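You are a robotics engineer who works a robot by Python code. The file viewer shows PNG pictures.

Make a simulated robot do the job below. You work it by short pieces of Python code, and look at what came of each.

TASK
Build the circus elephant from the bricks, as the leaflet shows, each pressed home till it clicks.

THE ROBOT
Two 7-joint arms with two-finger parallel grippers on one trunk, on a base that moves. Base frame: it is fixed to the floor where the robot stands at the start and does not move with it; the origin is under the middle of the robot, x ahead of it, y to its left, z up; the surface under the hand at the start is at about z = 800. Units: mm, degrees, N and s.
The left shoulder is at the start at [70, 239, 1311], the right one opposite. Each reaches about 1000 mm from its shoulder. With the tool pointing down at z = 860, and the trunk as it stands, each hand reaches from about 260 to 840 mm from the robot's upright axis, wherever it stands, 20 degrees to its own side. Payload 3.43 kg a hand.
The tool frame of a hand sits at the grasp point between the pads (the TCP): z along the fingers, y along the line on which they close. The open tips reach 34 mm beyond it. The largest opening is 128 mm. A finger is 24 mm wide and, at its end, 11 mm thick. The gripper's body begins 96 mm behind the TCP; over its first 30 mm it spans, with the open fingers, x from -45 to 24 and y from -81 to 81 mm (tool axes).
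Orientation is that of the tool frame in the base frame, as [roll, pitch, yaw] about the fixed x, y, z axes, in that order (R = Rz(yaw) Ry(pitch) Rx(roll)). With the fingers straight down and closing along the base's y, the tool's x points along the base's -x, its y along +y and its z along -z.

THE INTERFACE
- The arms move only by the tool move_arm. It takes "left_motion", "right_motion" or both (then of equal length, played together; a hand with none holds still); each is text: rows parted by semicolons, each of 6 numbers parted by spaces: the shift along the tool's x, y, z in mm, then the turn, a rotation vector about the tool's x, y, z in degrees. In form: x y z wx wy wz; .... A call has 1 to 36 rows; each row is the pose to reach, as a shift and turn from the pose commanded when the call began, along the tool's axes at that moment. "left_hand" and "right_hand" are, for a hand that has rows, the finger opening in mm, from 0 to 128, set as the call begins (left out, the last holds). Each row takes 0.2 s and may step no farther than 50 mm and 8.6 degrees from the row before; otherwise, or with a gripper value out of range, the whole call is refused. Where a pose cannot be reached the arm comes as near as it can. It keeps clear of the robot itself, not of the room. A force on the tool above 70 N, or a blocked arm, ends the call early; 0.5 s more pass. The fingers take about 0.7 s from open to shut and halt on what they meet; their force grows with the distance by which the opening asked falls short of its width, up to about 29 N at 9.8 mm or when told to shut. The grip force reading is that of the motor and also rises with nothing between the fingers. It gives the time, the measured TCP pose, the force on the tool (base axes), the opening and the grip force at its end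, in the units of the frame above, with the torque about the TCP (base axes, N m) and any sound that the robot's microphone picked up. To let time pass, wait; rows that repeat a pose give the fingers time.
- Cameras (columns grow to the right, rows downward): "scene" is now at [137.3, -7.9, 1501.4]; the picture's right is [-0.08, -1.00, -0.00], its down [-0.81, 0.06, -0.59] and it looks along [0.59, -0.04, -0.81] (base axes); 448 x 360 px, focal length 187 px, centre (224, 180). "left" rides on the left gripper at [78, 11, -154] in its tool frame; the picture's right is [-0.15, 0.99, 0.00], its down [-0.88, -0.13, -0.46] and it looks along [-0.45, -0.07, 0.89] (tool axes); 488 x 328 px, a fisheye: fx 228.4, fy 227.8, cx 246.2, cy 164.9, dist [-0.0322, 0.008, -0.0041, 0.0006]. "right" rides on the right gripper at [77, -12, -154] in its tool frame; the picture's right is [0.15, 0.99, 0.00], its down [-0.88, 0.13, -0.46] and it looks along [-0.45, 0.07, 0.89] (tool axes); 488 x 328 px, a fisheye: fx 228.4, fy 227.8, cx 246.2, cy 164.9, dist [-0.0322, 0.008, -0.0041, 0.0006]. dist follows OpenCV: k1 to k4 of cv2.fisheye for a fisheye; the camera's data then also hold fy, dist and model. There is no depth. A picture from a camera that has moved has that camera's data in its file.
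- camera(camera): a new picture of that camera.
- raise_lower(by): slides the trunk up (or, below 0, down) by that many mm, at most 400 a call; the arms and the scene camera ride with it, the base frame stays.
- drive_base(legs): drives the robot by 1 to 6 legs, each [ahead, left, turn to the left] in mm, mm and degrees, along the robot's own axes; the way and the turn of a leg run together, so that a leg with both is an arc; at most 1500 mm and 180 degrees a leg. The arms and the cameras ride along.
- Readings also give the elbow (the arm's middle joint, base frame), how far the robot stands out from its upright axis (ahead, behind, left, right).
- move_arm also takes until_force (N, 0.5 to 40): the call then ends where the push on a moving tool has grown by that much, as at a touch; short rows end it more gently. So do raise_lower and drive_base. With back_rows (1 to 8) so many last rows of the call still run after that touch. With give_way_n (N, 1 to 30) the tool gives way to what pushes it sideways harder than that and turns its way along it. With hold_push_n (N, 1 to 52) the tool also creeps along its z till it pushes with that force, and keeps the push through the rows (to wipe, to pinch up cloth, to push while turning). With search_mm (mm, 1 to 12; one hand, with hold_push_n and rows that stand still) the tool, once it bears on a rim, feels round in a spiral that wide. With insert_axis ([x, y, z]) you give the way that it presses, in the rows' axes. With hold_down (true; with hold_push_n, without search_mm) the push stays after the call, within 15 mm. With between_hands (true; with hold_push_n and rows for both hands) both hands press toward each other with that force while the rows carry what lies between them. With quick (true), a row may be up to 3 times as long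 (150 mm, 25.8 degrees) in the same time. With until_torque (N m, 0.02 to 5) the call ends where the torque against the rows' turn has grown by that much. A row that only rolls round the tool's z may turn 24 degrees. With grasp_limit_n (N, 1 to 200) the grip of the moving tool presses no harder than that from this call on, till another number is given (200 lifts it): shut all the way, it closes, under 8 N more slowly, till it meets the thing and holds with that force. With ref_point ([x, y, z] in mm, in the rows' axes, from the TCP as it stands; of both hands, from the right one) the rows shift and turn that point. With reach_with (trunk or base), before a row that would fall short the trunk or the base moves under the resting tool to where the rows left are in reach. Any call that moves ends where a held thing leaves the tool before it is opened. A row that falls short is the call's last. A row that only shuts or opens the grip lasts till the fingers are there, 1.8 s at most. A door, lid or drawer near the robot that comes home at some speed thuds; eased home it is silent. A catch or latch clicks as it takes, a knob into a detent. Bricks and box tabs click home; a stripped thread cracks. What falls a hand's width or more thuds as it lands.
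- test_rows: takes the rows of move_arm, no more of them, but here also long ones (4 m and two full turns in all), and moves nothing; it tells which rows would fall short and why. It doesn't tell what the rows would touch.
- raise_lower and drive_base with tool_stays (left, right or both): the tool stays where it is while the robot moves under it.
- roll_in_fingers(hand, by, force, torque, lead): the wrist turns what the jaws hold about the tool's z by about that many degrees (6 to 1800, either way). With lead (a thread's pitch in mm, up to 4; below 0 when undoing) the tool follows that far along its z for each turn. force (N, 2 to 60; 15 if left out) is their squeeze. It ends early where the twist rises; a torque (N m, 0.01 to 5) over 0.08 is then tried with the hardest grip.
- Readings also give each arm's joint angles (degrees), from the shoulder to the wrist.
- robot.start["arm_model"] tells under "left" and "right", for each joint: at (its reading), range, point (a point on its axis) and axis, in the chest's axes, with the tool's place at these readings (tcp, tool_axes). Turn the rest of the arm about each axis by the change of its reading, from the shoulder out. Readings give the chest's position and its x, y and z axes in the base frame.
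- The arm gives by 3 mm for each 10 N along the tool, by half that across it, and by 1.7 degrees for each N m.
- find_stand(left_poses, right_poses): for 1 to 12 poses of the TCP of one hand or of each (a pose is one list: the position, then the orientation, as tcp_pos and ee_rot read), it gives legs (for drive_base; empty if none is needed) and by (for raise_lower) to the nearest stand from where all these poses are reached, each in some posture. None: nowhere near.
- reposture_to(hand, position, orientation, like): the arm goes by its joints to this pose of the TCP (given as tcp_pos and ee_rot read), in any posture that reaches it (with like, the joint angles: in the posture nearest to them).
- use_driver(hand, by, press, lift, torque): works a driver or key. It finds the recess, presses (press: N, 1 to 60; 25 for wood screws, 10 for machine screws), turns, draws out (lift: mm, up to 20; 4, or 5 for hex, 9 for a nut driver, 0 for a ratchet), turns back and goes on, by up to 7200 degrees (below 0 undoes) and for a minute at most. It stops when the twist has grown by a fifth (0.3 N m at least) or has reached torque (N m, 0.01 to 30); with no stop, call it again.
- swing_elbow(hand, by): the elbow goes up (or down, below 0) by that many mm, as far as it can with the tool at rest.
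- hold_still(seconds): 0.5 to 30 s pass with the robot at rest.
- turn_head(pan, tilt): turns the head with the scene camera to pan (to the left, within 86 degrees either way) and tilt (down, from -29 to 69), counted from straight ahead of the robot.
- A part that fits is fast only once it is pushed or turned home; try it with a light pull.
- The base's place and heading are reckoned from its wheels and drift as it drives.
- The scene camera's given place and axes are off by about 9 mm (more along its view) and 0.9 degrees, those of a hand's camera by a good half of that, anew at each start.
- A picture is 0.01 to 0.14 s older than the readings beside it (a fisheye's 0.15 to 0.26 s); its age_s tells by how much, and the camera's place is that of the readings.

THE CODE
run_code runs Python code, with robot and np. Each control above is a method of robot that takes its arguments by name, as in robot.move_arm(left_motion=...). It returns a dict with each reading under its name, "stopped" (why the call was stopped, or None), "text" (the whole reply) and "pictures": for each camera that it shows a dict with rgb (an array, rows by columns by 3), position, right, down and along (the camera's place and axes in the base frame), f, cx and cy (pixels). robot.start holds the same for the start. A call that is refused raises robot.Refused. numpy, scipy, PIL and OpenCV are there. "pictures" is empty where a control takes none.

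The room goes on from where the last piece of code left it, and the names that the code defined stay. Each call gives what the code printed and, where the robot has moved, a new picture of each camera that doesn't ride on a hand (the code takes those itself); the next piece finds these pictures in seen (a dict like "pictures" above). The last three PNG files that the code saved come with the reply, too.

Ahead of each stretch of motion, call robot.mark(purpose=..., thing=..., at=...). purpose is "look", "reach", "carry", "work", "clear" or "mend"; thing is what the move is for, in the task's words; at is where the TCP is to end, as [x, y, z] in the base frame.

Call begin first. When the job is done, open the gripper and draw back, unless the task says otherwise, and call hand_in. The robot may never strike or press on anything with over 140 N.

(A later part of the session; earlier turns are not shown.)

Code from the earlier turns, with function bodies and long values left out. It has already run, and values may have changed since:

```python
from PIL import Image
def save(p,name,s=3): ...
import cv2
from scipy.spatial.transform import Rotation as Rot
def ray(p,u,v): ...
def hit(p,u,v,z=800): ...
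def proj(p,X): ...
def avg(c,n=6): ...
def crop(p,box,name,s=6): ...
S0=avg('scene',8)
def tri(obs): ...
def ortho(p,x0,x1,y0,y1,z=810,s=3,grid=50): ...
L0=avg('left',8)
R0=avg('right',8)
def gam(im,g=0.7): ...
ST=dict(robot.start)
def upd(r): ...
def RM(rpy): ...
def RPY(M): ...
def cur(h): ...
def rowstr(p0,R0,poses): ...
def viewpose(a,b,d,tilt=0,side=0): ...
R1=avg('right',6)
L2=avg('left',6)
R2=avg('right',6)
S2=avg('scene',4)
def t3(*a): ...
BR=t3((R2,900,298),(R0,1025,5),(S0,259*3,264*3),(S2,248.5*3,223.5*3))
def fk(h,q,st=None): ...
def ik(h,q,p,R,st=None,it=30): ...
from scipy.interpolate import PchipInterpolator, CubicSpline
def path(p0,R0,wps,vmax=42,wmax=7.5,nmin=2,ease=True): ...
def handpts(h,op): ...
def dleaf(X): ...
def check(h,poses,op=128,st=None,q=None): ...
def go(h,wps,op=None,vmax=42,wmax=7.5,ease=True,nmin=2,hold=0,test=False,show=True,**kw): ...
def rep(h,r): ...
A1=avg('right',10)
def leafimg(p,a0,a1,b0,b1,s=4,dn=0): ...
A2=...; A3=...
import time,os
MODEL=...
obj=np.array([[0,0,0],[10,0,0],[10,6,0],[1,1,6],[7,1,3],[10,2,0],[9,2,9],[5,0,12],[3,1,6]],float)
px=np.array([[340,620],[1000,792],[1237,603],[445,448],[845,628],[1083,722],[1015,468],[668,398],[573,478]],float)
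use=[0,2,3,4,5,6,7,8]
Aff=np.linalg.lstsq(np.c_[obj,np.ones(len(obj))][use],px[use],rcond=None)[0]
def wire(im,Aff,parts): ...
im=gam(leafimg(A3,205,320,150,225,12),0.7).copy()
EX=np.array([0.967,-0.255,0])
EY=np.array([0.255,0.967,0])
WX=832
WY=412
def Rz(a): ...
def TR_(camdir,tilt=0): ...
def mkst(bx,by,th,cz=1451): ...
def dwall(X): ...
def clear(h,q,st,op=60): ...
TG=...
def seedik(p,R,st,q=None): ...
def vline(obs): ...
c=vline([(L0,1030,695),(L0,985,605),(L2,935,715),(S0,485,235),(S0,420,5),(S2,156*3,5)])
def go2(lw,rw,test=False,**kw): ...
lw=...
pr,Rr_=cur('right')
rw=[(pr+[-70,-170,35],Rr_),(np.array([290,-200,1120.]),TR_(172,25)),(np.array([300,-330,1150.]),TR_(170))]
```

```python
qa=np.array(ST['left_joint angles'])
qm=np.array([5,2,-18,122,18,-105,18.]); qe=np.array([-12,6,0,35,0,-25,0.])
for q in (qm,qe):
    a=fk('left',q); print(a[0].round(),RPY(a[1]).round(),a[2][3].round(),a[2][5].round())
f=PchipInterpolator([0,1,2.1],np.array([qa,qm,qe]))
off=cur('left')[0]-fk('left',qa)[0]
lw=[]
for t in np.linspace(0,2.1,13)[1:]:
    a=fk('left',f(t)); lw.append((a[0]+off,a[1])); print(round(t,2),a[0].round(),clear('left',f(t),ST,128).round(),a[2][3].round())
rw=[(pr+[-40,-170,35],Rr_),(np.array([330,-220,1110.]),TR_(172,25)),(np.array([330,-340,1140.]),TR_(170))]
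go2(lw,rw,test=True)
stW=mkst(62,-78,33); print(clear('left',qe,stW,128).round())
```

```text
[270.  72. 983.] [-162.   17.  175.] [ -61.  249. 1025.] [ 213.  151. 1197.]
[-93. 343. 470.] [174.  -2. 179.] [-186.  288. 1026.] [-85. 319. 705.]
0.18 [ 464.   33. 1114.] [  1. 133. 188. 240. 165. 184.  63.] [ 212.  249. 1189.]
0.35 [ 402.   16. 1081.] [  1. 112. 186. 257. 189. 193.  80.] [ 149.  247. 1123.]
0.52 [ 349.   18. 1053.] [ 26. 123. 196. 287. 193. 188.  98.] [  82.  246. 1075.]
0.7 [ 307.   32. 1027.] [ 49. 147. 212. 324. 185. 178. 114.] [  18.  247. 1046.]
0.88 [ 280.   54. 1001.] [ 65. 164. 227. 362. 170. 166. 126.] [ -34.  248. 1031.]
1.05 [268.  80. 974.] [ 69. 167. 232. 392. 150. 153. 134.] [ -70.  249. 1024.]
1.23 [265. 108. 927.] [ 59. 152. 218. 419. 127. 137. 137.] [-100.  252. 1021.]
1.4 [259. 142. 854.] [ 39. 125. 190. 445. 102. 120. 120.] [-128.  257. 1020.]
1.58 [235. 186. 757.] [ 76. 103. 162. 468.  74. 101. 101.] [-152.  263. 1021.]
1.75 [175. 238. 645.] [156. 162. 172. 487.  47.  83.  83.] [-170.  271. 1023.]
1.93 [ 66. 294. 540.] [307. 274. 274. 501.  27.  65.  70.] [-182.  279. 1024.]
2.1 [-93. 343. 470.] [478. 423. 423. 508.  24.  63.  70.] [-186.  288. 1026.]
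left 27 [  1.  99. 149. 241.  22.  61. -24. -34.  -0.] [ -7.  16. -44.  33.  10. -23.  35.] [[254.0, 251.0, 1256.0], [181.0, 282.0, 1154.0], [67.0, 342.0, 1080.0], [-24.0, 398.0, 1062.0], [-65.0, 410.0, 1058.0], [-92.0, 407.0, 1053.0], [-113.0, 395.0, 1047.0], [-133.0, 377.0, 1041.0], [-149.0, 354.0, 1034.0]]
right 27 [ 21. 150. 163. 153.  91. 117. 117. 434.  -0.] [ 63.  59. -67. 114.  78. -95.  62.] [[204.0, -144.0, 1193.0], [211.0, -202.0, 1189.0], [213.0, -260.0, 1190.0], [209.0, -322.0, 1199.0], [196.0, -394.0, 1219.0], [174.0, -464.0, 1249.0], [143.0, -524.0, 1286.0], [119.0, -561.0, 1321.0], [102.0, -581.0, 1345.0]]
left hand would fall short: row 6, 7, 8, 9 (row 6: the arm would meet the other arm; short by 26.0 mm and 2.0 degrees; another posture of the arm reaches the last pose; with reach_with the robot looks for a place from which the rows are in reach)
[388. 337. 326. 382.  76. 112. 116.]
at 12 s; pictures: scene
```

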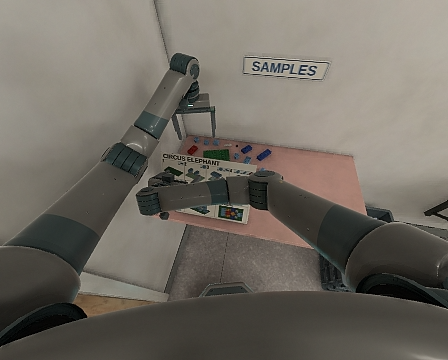

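```python
def jcheck(h,qa,qb,st=None):
    st=st or ST; ts=np.linspace(0,1,21); cl=np.array([np.r_[clear(h,qa+(qb-qa)*t,st,128),dwall(fk(h,qa+(qb-qa)*t,st)[2][3])-65] for t in ts])
    ps=np.array([fk(h,qa+(qb-qa)*t,st)[0] for t in ts]); d=ps[-1]-ps[0]; d/=np.linalg.norm(d); dev=np.linalg.norm(np.cross(ps-ps[0],d),axis=1).max()
    print(cl.min(0).round(),'dev',dev.round(),'zmin',ps[:,2].min().round(),'end',ps[-1].round(),RPY(fk(h,qb,st)[1]).round())
qp=np.array([-40,6,0,130,0,-92,0.])
for qm in [np.array([20,2,-15,135,15,-105,18.]),np.array([15,2,-12,138,12,-100,15.]),np.array([10,2,-12,140,12,-90,15.])]:
    jcheck('left',qa,qm); jcheck('left',qm,qp)
jcheck('left',qa,qp); jcheck('left',qp,qp+0.01,stW)
rw=[(pr+[-40,-170,35],Rr_),(np.array([330,-220,1110.]),TR_(172,25)),(np.array([330,-340,1150.]),TR_(170))]
go('right',rw,test=True)
```

```text
[ 22. 155. 201. 239. 113. 132.  47.  37.] dev 54.0 zmin 1141.0 end [ 368.   98. 1186.] [-161.   45.  179.]
[ 94. 219. 298. 308.  65. 102. 103.  93.] dev 77.0 zmin 834.0 end [-50. 288. 834.] [176.  -2. 176.]
[ 13. 146. 197. 240. 100. 122.  47.  37.] dev 61.0 zmin 1133.0 end [ 362.  123. 1180.] [-161.   49. -177.]
[106. 232. 312. 330.  65. 102. 106. 100.] dev 72.0 zmin 834.0 end [-50. 288. 834.] [176.  -2. 176.]
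[  5. 133. 191. 240. 106. 126.  47.  37.] dev 74.0 zmin 1124.0 end [ 355.  116. 1185.] [-153.   55. -171.]
[109. 239. 322. 355.  65. 102. 108. 109.] dev 73.0 zmin 834.0 end [-50. 288. 834.] [176.  -2. 176.]
[  0.  15.  74. 241.  65. 102.  47.  37.] dev 153.0 zmin 811.0 end [-50. 288. 834.] [176.  -2. 176.]
[235. 281. 316. 529.  81. 117. 120. 345.] dev 0.0 zmin 836.0 end [ 36. 244. 836.] [ 175.   -2. -151.]
14 rows (array([ 22., 146., 163., 153.]), np.float64(0.0), array([ 64.,  59., -66., 115.,  79., -96.,  62.]), array([ 100., -586., 1356.])) every row is in reach
at 12 s; pictures: scene
```

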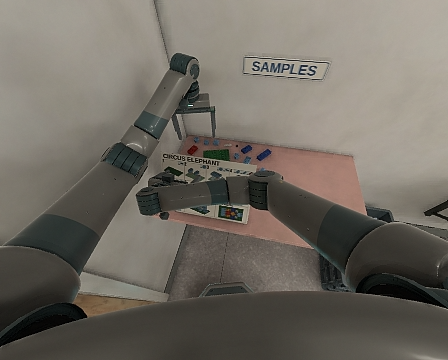

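```python
robot.mark(purpose='clear',thing='leaflet',at=[330,-340,1150])
go('right',rw,op=60)
R3=avg('right',4)
qa=np.array(ST['left_joint angles'])
qm=np.array([28,2,-20,135,18,-110,20.]); jcheck('left',qa,qm); jcheck('left',qm,qp)
```

```text
t 15.6 right [331.5, -339.9, 1149.8] [179.7, 0.2, 170.1] F [-0.5, 0.1, 0.2] T [-0.01, 0.0, -0.02] op 59.5 g 0.1 q [63.6, 59.0, -65.8, 115.6, 78.2, -96.2, 63.0] el [97.7, -588.9, 1353.4] stop None {"right joints allow a turn about the tool's z of": [110.0, -230.0]}
[ 51. 177. 211. 240. 115. 150.  49.  39.] dev 46.0 zmin 1155.0 end [ 370.   61. 1235.] [-165.   47.  171.]
[ 95. 219. 290. 280.  67. 104.  94.  84.] dev 91.0 zmin 836.0 end [-50. 286. 836.] [175.  -2. 176.]
at 16 s; pictures: scene
```

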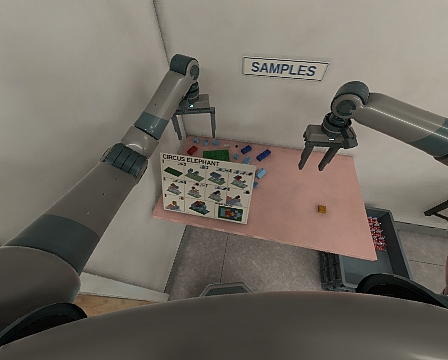

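```python
off=cur('left')[0]-fk('left',qa)[0]
a=fk('left',qp); robot.mark(purpose='clear',thing='leaflet',at=a[0].round().tolist())
a=fk('left',qm)
r=upd(robot.reposture_to(hand='left',position=(a[0]+off*0.5).round(1).tolist(),orientation=RPY(a[1]).round(1).tolist(),like=qm.tolist())); rep('left',r)
if np.abs(np.array(r['left_joint angles'])-qm).max()<12:
    a=fk('left',qp)
    r=upd(robot.reposture_to(hand='left',position=a[0].round(1).tolist(),orientation=RPY(a[1]).round(1).tolist(),like=qp.tolist())); rep('left',r)
print(r['text'])
```

```text
t 17.5 left [536.2, 87.6, 1193.1] [-179.1, 22.1, 179.7] F [0.5, 0.4, 0.9] T [-0.03, 0.0, -0.01] op 128.0 g 0.0 q [59.8, 13.7, -46.3, 89.7, 37.2, -105.4, 46.7] el [247.2, 319.9, 1259.2] stop stopped (left hand): the arm was blocked (forearm on something outside); the commanded pose is now the measured one {'the left forearm leant on something, up to 34 N': '', 'stops so far': 1, 'stopped (left hand)': 'the arm was blocked (forearm on something outside); the commanded pose is now the measured one'}
time_s: 17.5
left_tcp_pos: [536.2, 87.6, 1193.1]
left_ee_rot: [-179.1, 22.1, 179.7]
left_wrist_force: [0.5, 0.4, 0.9]
left_wrist_torque: [-0.03, 0.0, -0.01]
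left_opening: 128.0
left_grip_force: 0.0
left_joint angles: [59.8, 13.7, -46.3, 89.7, 37.2, -105.4, 46.7]
left_elbow: [247.2, 319.9, 1259.2]
right_tcp_pos: [331.6, -339.8, 1149.6]
right_ee_rot: [179.7, 0.2, 170.2]
right_wrist_force: [0.0, -0.6, 0.0]
right_wrist_torque: [0.0, -0.04, -0.01]
right_opening: 59.5
right_grip_force: 0.0
right_joint angles: [63.7, 59.0, -65.7, 115.5, 78.4, -96.4, 63.0]
right_elbow: [98.1, -586.8, 1354.9]
the left forearm leant on something, up to 34 N
trunk travel left (down, up): [-932.0, 8.0]
robot x, y, heading: [-200.5, 1.3, 0.1]
stands out: [761.0, 299.0, 398.0, 675.0]
chest position: [-194.5, 0.5, 1450.6]
chest axes: [[1.0, 0.0029, -0.004], [-0.0029, 1.0, 0.0015], [0.0041, -0.0015, 1.0]]
head pan, tilt: [-4.4, 53.7]
stops so far: 1
stopped (left hand): the arm was blocked (forearm on something outside); the commanded pose is now the measured one
at 17 s; pictures: scene
```

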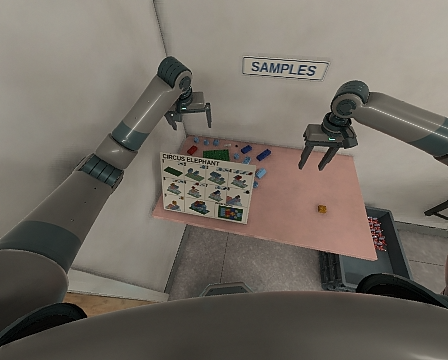

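```python
robot.mark(purpose='mend',thing='left arm clear of the side wall',at=[536,-132,1193])
r=upd(robot.drive_base(legs=[[0,-220,0]])); rep('left',r); print(r['robot x, y, heading'],r['stands out'])
WY=430
def tcheck(h,wps):
    ps=path(*cur(h),wps); q=np.array(ST[h+'_joint angles']); cl=[]; els=[]
    for p,R in ps:
        q,e=ik(h,q,p,R); cl.append(np.r_[clear(h,q,ST,128),dwall(fk(h,q)[2][3])-75,-e]); els.append(fk(h,q)[2][3])
    print(h,len(ps),np.array(cl).min(0).round(),q.round(),np.array(els)[::3].round().tolist())
    print(robot.test_rows(**{h+'_motion':rowstr(*cur(h),ps)})['text']); return q
lw=[(np.array([340,-50,1190.]),TR_(180,35)),(np.array([150,40,1030.]),TR_(180,20)),(np.array([-40,80,780.]),TR_(180))]
q=tcheck('left',lw); jcheck('left',q,q+.01,stW); print(fk('left',q,stW)[2][3])
```

```text
t 20.1 left [537.9, -130.4, 1192.5] [-179.1, 22.1, 179.8] F [0.2, -0.1, -0.2] T [0.03, -0.02, -0.04] op 128.0 g 0.1 q [59.8, 13.7, -46.3, 89.7, 37.2, -105.5, 46.8] el [248.4, 103.7, 1259.9] stop None {'stops so far': 1}
[-200.3, -217.0, 0.0] [761.0, 299.0, 399.0, 673.0]
left 20 [ 82. 200. 217. 221. 261. 303.  81.  61. -33.] [-35. -11.  19. 120.   3. -83. -22.] [[238.0, 117.0, 1247.0], [178.0, 190.0, 1201.0], [132.0, 269.0, 1214.0], [-25.0, 250.0, 1102.0], [-218.0, -33.0, 1036.0], [-309.0, -50.0, 1069.0], [-344.0, -47.0, 1087.0]]
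left hand would fall short: row 7, 8, 9, 10, 11, 12, 13, 14, 15, 16, 17, 18, 19, 20 (row 7: joint 4 at its end (1 is at the shoulder); short by 6.0 mm and 0.0 degrees; another posture of the arm reaches the last pose; with reach_with the robot looks for a place from which the rows are in reach)
[234. 278. 308. 429.  82. 115. 115. 416.] dev 0.0 zmin 780.0 end [ 36. 260. 780.] [-180.    0. -147.]
[-153.15794511  -12.55360529 1086.52680963]
at 20 s; pictures: scene
```

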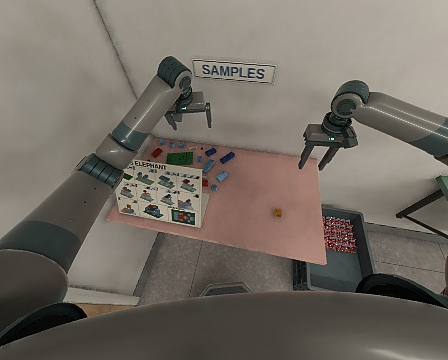

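```python
for lw in [[(np.array([390,-110,1160.]),TR_(180,28)),(np.array([235,-40,1000.]),TR_(180,20)),(np.array([110,30,830.]),TR_(180,8)),(np.array([-30,85,720.]),TR_(180))],
           [(np.array([390,-70,1160.]),TR_(180,28)),(np.array([240,40,1000.]),TR_(180,20)),(np.array([120,80,830.]),TR_(180,8)),(np.array([-30,90,720.]),TR_(180))]]:
    q=tcheck('left',lw); jcheck('left',q,q+.01,stW); print(fk('left',q,stW)[2][3])
```

```text
left 20 [ 44. 175. 215. 219. 261. 300.  87.  67.  -0.] [ -6.  50. -65. 108.  15. -60.  66.] [[239.0, 111.0, 1247.0], [183.0, 157.0, 1187.0], [113.0, 212.0, 1150.0], [20.0, 269.0, 1132.0], [-50.0, 306.0, 1138.0], [-101.0, 325.0, 1147.0], [-143.0, 332.0, 1153.0]]
every row is in reach
[230. 266. 282. 545.  71. 104.  26.  16.] dev 0.0 zmin 720.0 end [ 42. 270. 720.] [-180.    0. -147.]
[-193.18946657  411.89011215 1153.30025437]
left 21 [ 50. 186. 216. 221. 235. 272.  65.  45.  -0.] [-13.  48. -55. 108.  15. -60.  59.] [[239.0, 114.0, 1248.0], [177.0, 184.0, 1195.0], [96.0, 252.0, 1165.0], [-6.0, 316.0, 1162.0], [-71.0, 338.0, 1165.0], [-115.0, 337.0, 1159.0], [-160.0, 330.0, 1152.0]]
every row is in reach
[233. 269. 286. 545.  68. 101.  54.  44.] dev 0.0 zmin 720.0 end [ 40. 274. 720.] [-180.    0. -147.]
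[-214.2073618   388.7126926  1148.57906164]
at 20 s; pictures: scene
```

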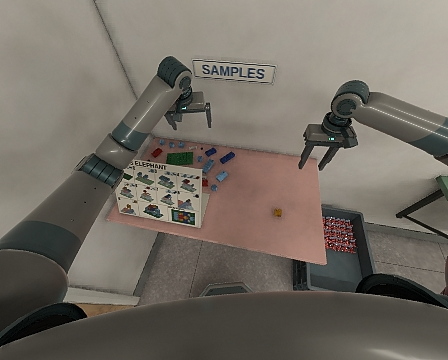

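```python
robot.mark(purpose='clear',thing='left arm out of the way',at=[-30,85,720])
r=go('left',[(np.array([390,-120,1165.]),TR_(180,28)),(np.array([225,-50,990.]),TR_(180,20))])
print(r['stands out'])
lw=[(np.array([100,20,820.]),TR_(180,8)),(np.array([-40,80,680.]),TR_(180))]
q=tcheck('left',lw); jcheck('left',q,q+.01,stW); print(fk('left',q,stW)[2][3])
```

```text
t 23.6 left [223.7, -49.3, 990.8] [179.9, 20.4, -180.0] F [-0.1, 0.7, 0.5] T [0.02, -0.02, 0.02] op 128.0 g 0.1 q [43.9, 42.3, -84.7, 134.7, 27.0, -94.0, 87.4] el [107.8, 285.3, 1208.0] stop None {"left joints allow a turn about the tool's z of": [300.0, -170.0], 'stops so far': 1}
[584.0, 299.0, 575.0, 673.0]
left 12 [ 76. 186. 247. 353. 273. 308.  55.  35.  -0.] [ 15.  48. -98. 100.  12. -51.  88.] [[97.0, 293.0, 1205.0], [43.0, 319.0, 1191.0], [-1.0, 330.0, 1178.0], [-41.0, 327.0, 1160.0]]
every row is in reach
[235. 267. 274. 533.  81. 114. -37. -47.] dev 0.0 zmin 681.0 end [ 38. 260. 681.] [-180.    0. -147.]
[-108.5088624   454.81151691 1152.07202058]
at 24 s; pictures: scene
```

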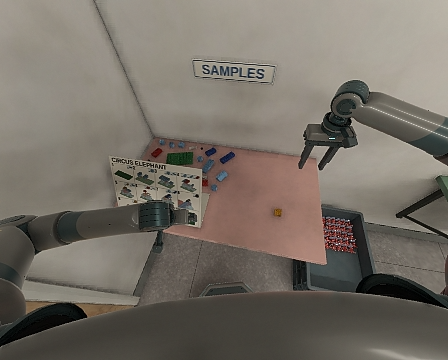

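```python
r=upd(robot.swing_elbow(hand='left',by=-175)); rep('left',r)
lw=[(np.array([100,20,820.]),TR_(180,8)),(np.array([-40,80,680.]),TR_(180))]
q=tcheck('left',lw); jcheck('left',q,q+.01,stW); print(fk('left',q,stW)[2][3])
```

```text
t 26.1 left [223.5, -49.7, 990.6] [179.9, 20.0, 179.9] F [-0.9, 0.6, 0.5] T [0.01, 0.0, 0.0] op 128.0 g 0.1 q [2.0, 17.2, -28.6, 134.4, 5.9, -110.1, 34.4] el [-87.5, 134.6, 1039.3] stop None {'stops so far': 1}
left 12 [ 77. 185. 247. 400. 273. 308. 236. 216.  -0.] [-28.  29. -25. 100.  12. -62.  31.] [[-101.0, 141.0, 1041.0], [-181.0, 180.0, 1057.0], [-237.0, 205.0, 1079.0], [-276.0, 216.0, 1098.0]]
every row is in reach
[236. 267. 274. 544.  81. 114. 114. 193.] dev 0.0 zmin 679.0 end [ 37. 261. 679.] [-180.    0. -147.]
[-245.01803325  241.95966274 1100.8887481 ]
at 26 s; pictures: scene
```

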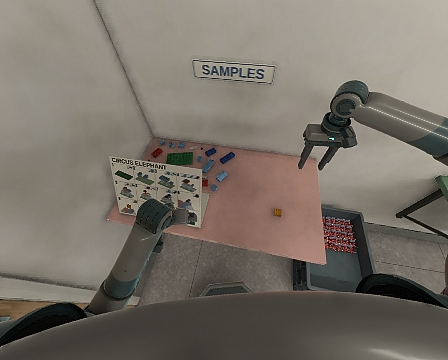

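```python
r=go('left',lw)
q=np.array(r['left_joint angles']); jcheck('left',q,q+.01,stW)
ok=dwall(fk('left',q,stW)[2][3])[0]>170
print(ok,r['stands out'])
if ok:
    robot.mark(purpose='reach',thing='bricks',at=[690,-78,1150])
    r=upd(robot.drive_base(legs=[[288,60,33]])); print(r['text'])
    B0=avg('right',8); save(B0,'a.png')
```

```text
t 29.0 left [-38.6, 78.4, 680.8] [-179.8, -0.1, 180.0] F [-0.5, -0.6, 0.5] T [-0.02, 0.01, 0.02] op 128.0 g 0.0 q [-28.9, 28.5, -24.3, 100.3, 12.0, -62.1, 29.6] el [-287.7, 218.7, 1102.2] stop None {"left joints allow a turn about the tool's z of": [300.0, -120.0], 'stops so far': 1}
[235. 267. 274. 544.  80. 113. 113. 197.] dev 0.0 zmin 681.0 end [ 39. 261. 681.] [-180.    0. -147.]
True [585.0, 299.0, 515.0, 672.0]
time_s: 31.9
left_tcp_pos: [42.6, 252.9, 679.9]
left_ee_rot: [-179.9, -0.1, -148.7]
left_wrist_force: [0.4, -0.4, 0.2]
left_wrist_torque: [0.02, 0.0, -0.01]
left_opening: 128.0
left_grip_force: 0.0
left_joint angles: [-28.9, 28.5, -24.3, 100.3, 12.0, -62.2, 29.6]
left_elbow: [-242.4, 240.1, 1102.3]
right_tcp_pos: [692.0, -97.9, 1150.1]
right_ee_rot: [179.7, 0.2, -158.5]
right_wrist_force: [-0.7, -0.1, -0.4]
right_wrist_torque: [0.03, -0.02, 0.01]
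right_opening: 59.5
right_grip_force: 0.0
right_joint angles: [63.7, 58.7, -65.8, 114.9, 78.3, -96.3, 62.7]
right_elbow: [622.4, -430.8, 1354.6]
trunk travel left (down, up): [-932.0, 8.0]
robot x, y, heading: [60.9, -82.0, 31.7]
stands out: [583.0, 299.0, 515.0, 673.0]
chest position: [62.6, -83.2, 1450.4]
chest axes: [[0.8523, 0.523, -0.0013], [-0.523, 0.8523, 0.0007], [0.0014, 0.0001, 1.0]]
head pan, tilt: [-4.4, 53.7]
stops so far: 1
at 32 s; pictures: scene, a.png
```

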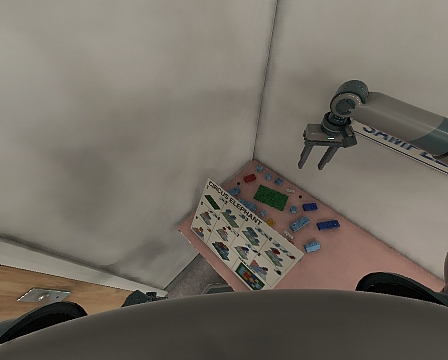

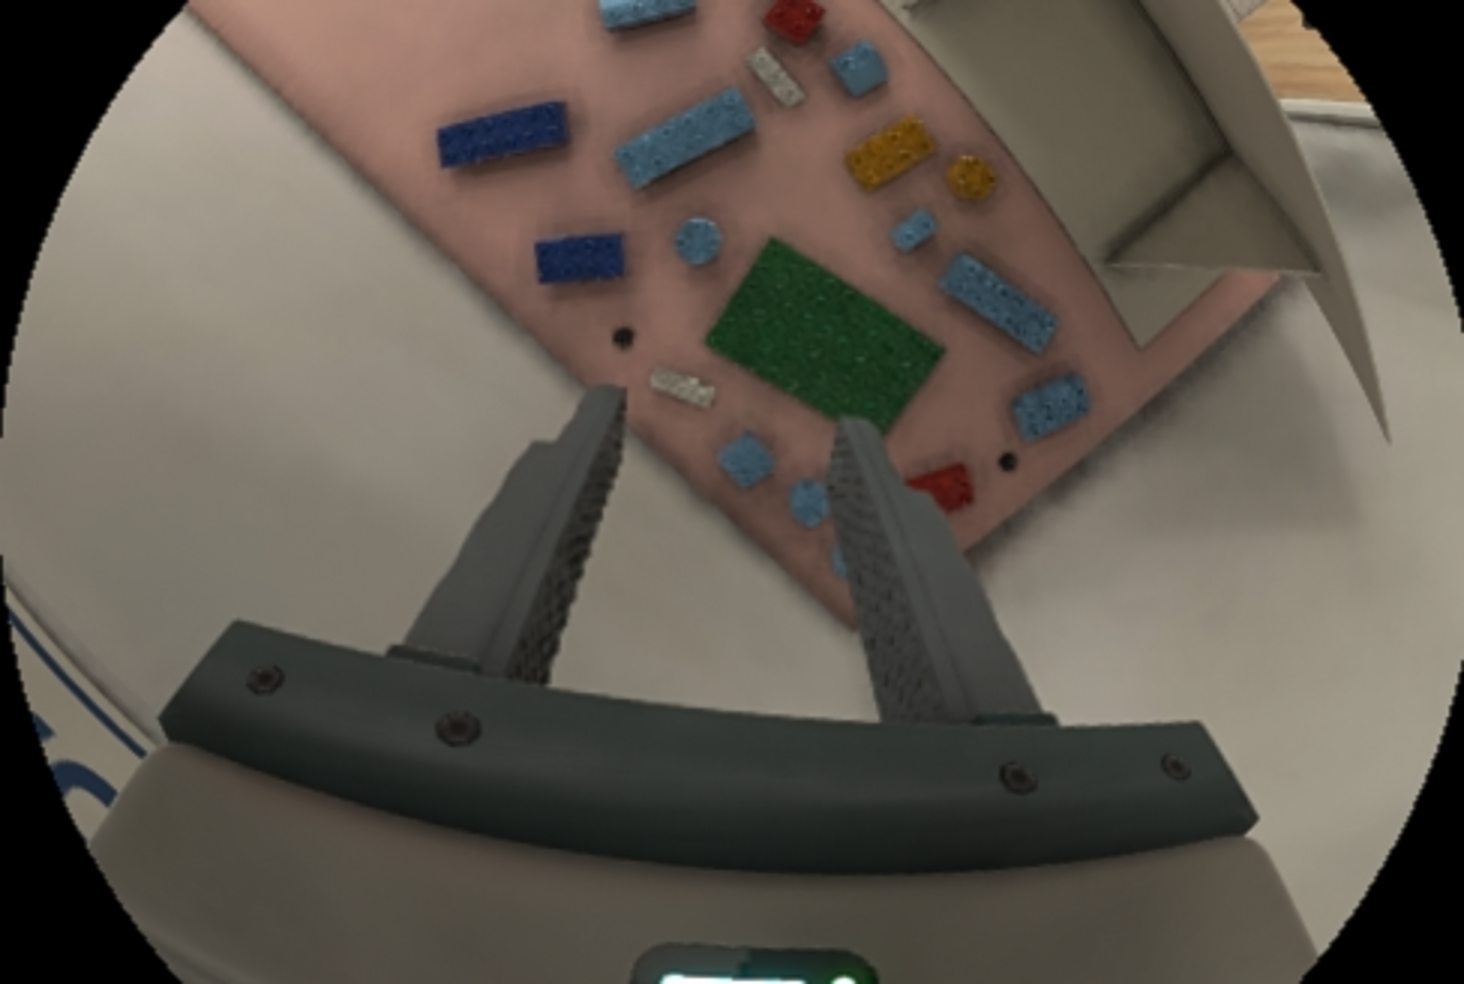

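```python
SB=avg('scene',6)
Image.fromarray(gam(ortho(B0,460,900,-350,280,z=825,s=2.5))).save('a.png')
Image.fromarray(gam(ortho(B0,620,780,-180,110,z=835,s=5.5))).save('b.png')
crop(SB,(200,140,350,280),'c.png',8)
p,R=cur('right'); C=np.stack([B0['right'],B0['down'],B0['along']],1); print(R.T@(B0['position']-p),R.T@C)
```

```text
[  79.3076237   -10.62397541 -154.33551753] [[ 1.48472404e-01 -8.79659074e-01 -4.51759347e-01]
 [ 9.88942581e-01  1.32432821e-01  6.71309310e-02]
 [ 7.59785672e-04 -4.56745051e-01  8.89646042e-01]]
at 32 s; pictures: a.png, b.png, c.png
```

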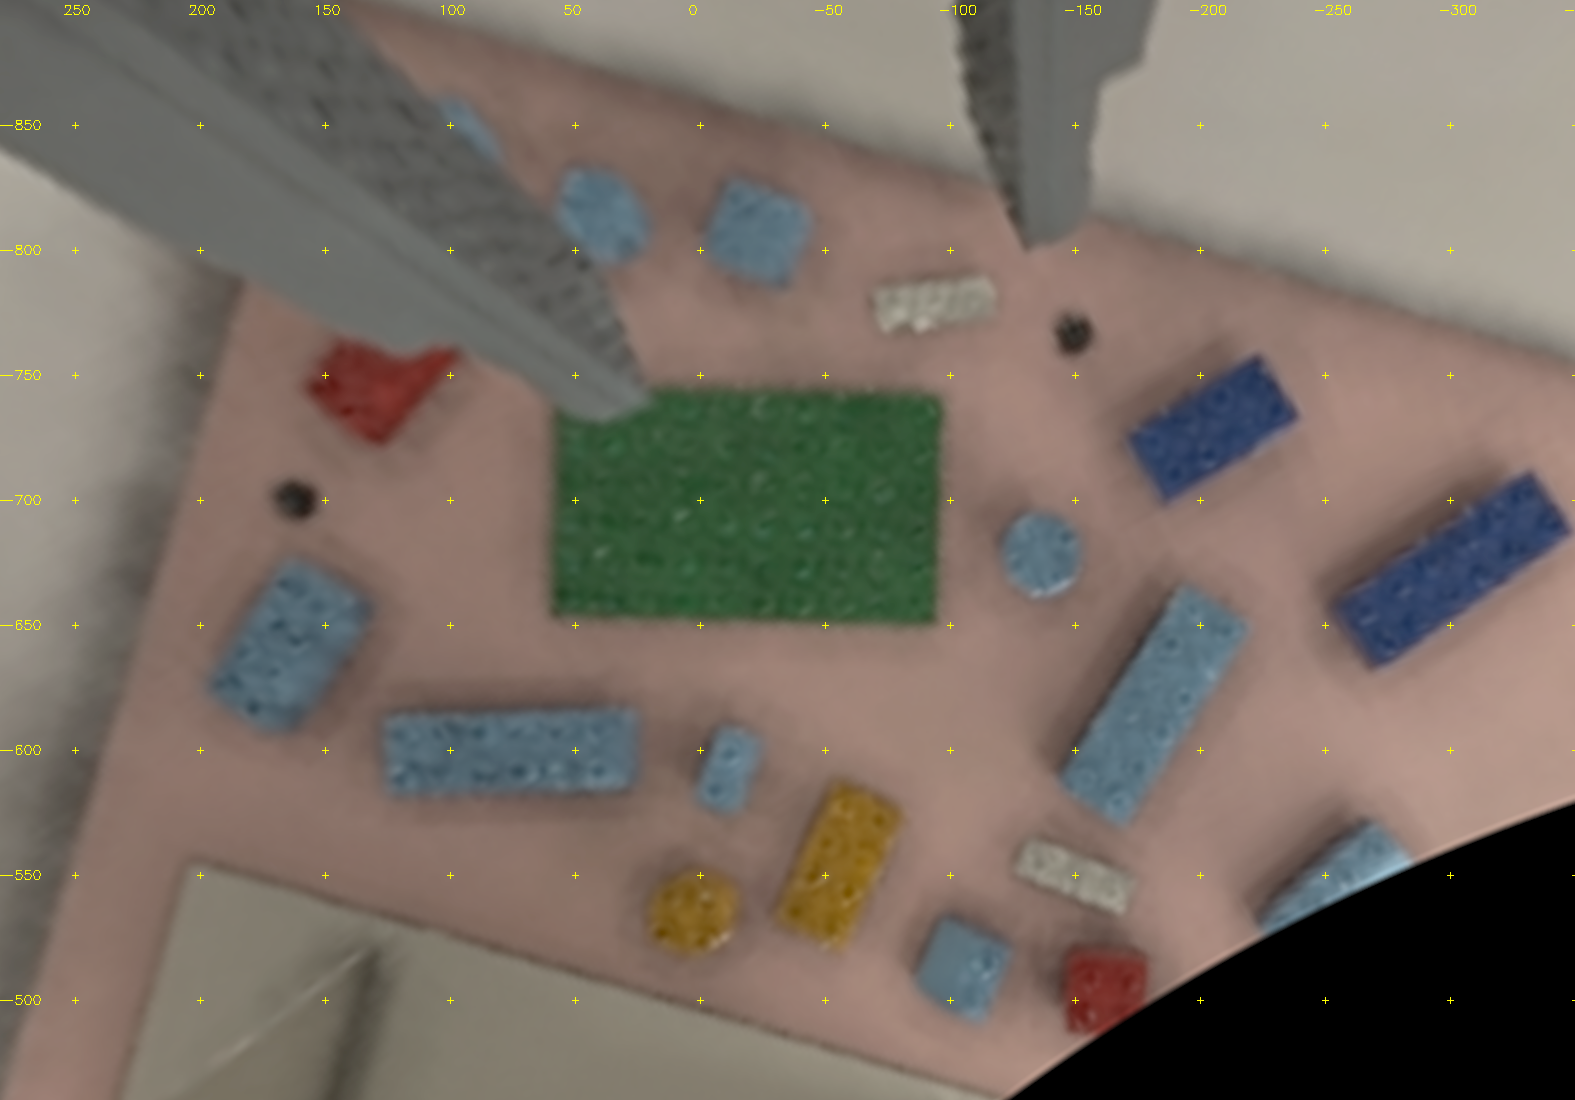

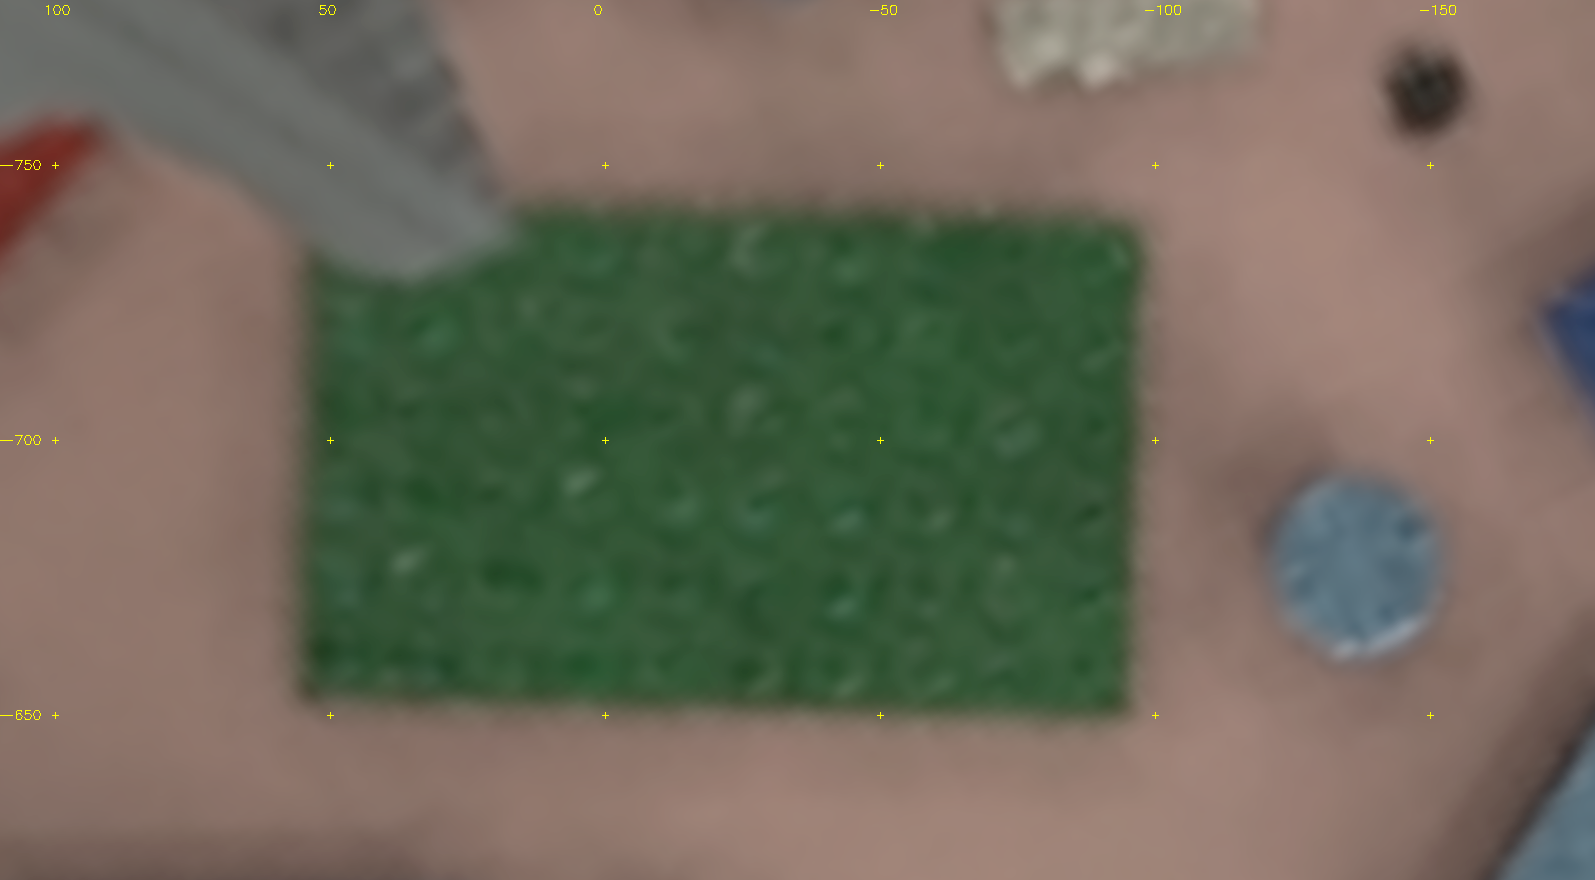

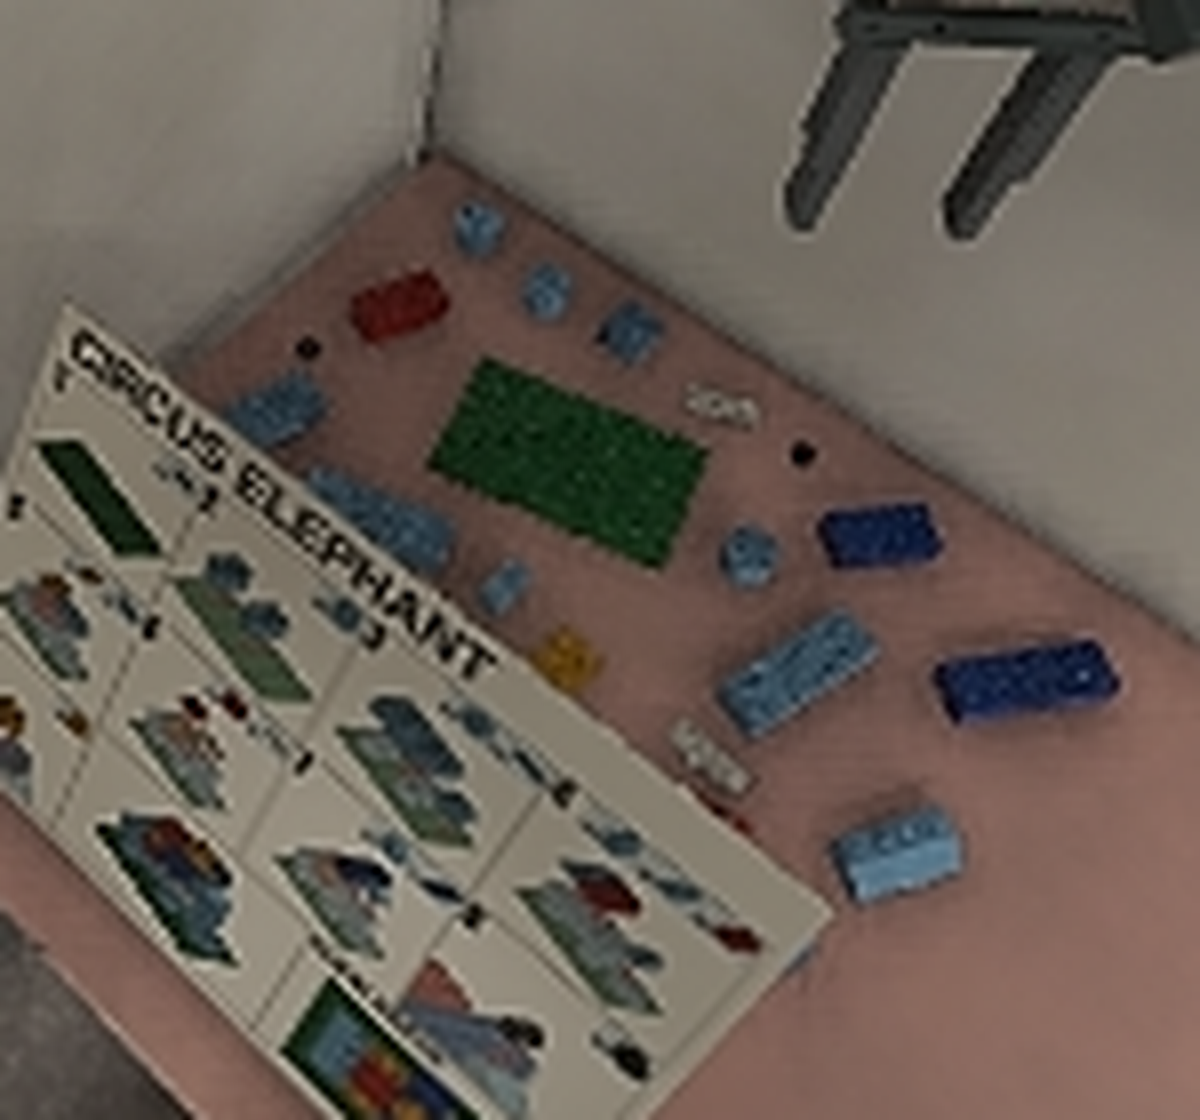

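```python
PICS=[]
def snap(n=6,tag=''):
    rs=[robot.camera(camera='right') for _ in range(n)]
    p=dict(rs[-1]['pictures']['right']); p['rgb']=np.mean([np.asarray(r['pictures']['right']['rgb'],np.float32) for r in rs],0)
    if 'right_tcp_pos' in rs[-1]: upd({k:v for k,v in rs[-1].items() if k in robot.start})
    p['tcp'],p['R']=cur('right'); p['op']=ST['right_opening']; p['tag']=tag; PICS.append(p); return p
r=robot.camera(camera='right'); print(r['text'][:600])
B0=snap(8,'B0'); C=np.stack([B0['right'],B0['down'],B0['along']],1); print(B0['tcp'],B0['R'].T@(B0['position']-B0['tcp']))
print('leaflet TL',t3((B0,1388,440),(SB,(200+66/8)*3,(140+297/8)*3)), 'TR from scene at z=1073',hit(SB,200+832/8-.5,140+912/8-.5,1073),hit(SB,200+66/8-.5,140+297/8-.5,1073))
H=(np.array([678,-137,935.]),TR_(185))
go('right',[H],test=True)
```

```text
taken
[ 692.   -97.9 1150.1] [  79.3076237   -10.62397541 -154.33551753]
leaflet TL [ 520.94786256  221.52194593 1080.85401315] TR from scene at z=1073 [ 418.06060443 -158.19760447 1073.        ] [ 535.66454469  234.19497337 1073.        ]
7 rows (array([163., 214., 226., 272.]), np.float64(0.0), array([ 44.,  57., -72., 103.,  62., -75.,  73.]), array([ 582., -445., 1273.])) every row is in reach
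at 32 s; pictures: scene
```

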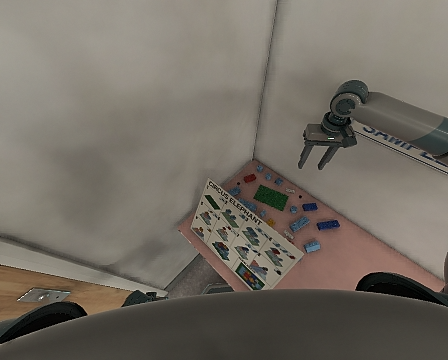

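```python
Lbr=BR+np.array([13,-10,2.]); WX=825; WY=415
robot.mark(purpose='reach',thing='round leg brick 1',at=[678,-137,858])
go('right',[H],op=56)
B1=snap(8,'B1'); print(B1['R'].T@(B1['position']-B1['tcp']))
save(B1,'a.png')
Image.fromarray(gam(ortho(B1,620,780,-200,90,z=835,s=5.5))).save('b.png')
```

```text
t 33.9 right [677.9, -137.9, 934.1] [180.0, 0.0, -174.9] F [0.3, 0.1, 0.1] T [0.04, 0.01, 0.0] op 56.6 g 0.0 q [43.7, 57.4, -71.9, 104.3, 61.0, -75.1, 73.3] el [581.1, -446.0, 1272.8] stop None {"right joints allow a turn about the tool's z of": [140.0, -250.0], 'stops so far': 1}
[  79.10805071  -12.3165057  -155.2       ]
at 34 s; pictures: scene, a.png, b.png
```

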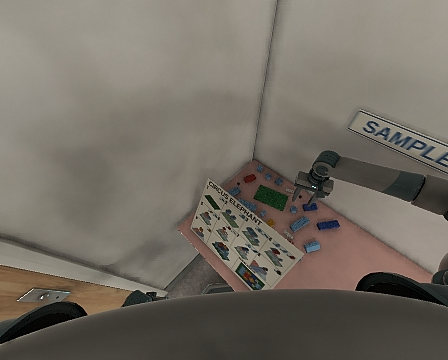

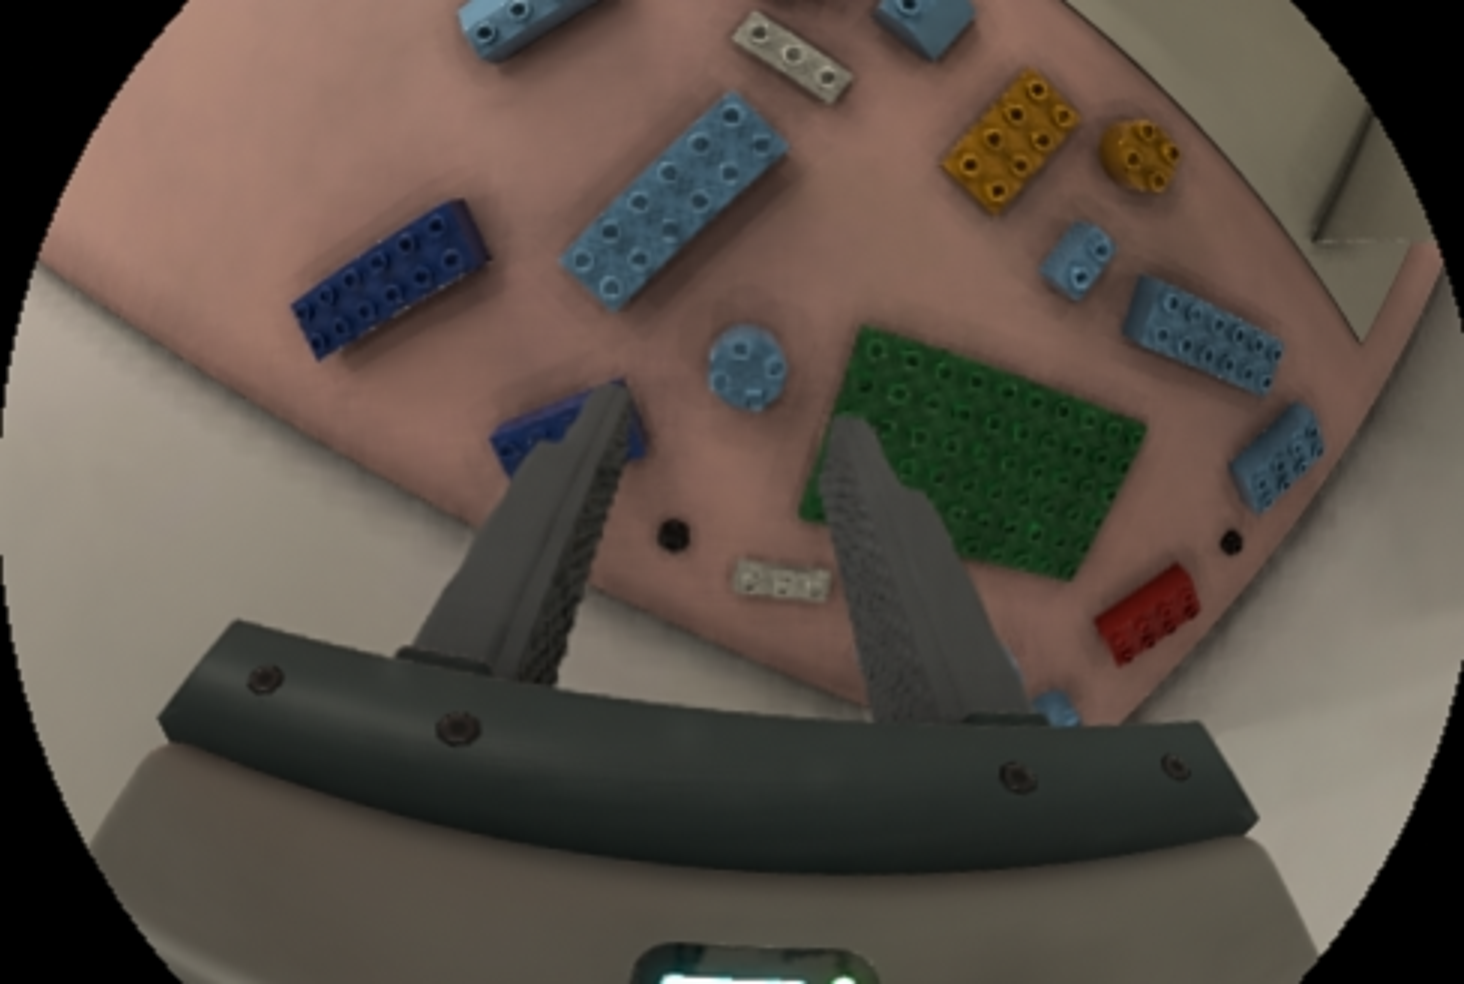

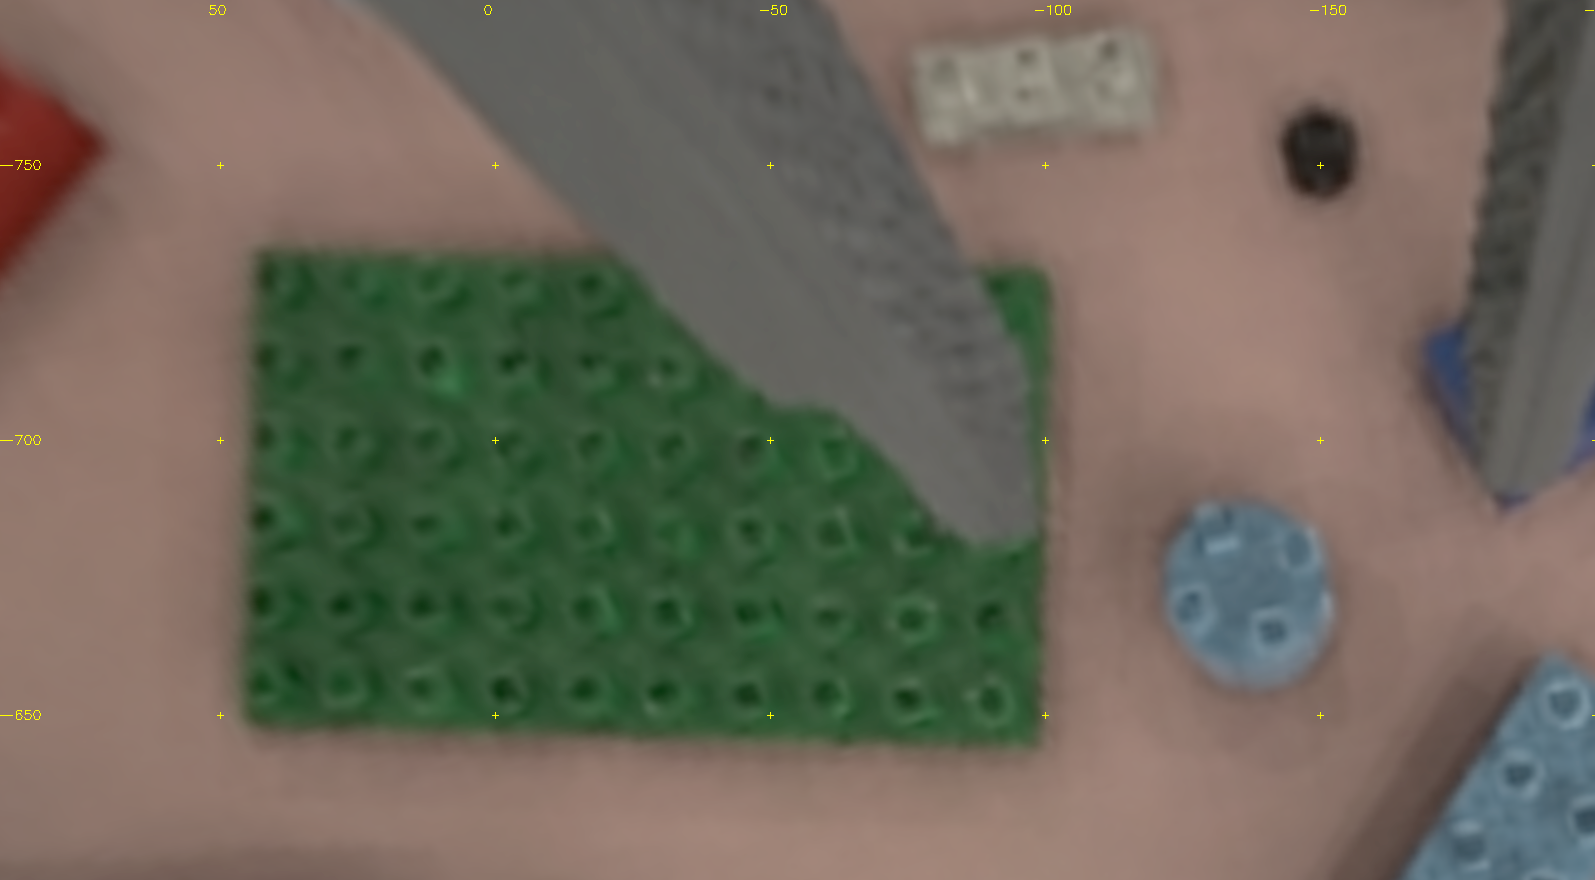

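```python
r=upd(robot.hold_still(seconds=0.5)); rep('right',r)
q=snap(8,'B1b'); print(q['position'],B1['position'],q['R'].T@(q['position']-q['tcp']))
for p_ in (A1,A2,A3,R0,R1,R2,R3): print(p_['position'])
crop(q,(180,20,400,200),'a.png',7)
crop(q,(120,110,360,250),'b.png',6)
```

```text
t 34.4 right [677.7, -137.9, 934.0] [180.0, 0.0, -174.9] F [-0.1, 0.4, 0.1] T [0.01, -0.04, 0.0] op 56.6 g 0.0 q [43.7, 57.4, -71.9, 104.4, 61.0, -75.1, 73.3] el [581.1, -446.0, 1272.8] stop None {'left_mean force': [-0.35, -0.12, 0.24], 'right_mean force': [-0.11, 0.03, -0.01], 'stops so far': 1}
[ 600.  -157.2 1089.2] [ 600.2 -157.2 1089.3] [  79.10805071  -12.3165057  -155.2       ]
[ 164.5   -7.8 1061.9]
[ 155.2   70.5 1004.3]
[ 224.4  188.5 1062.6]
[ 381.2 -261.9 1168. ]
[ 381.  -262.5 1306.4]
[ 183.3 -258.  1307.9]
[ 252.7 -339.9 1303.4]
at 34 s; pictures: scene, a.png, b.png
```

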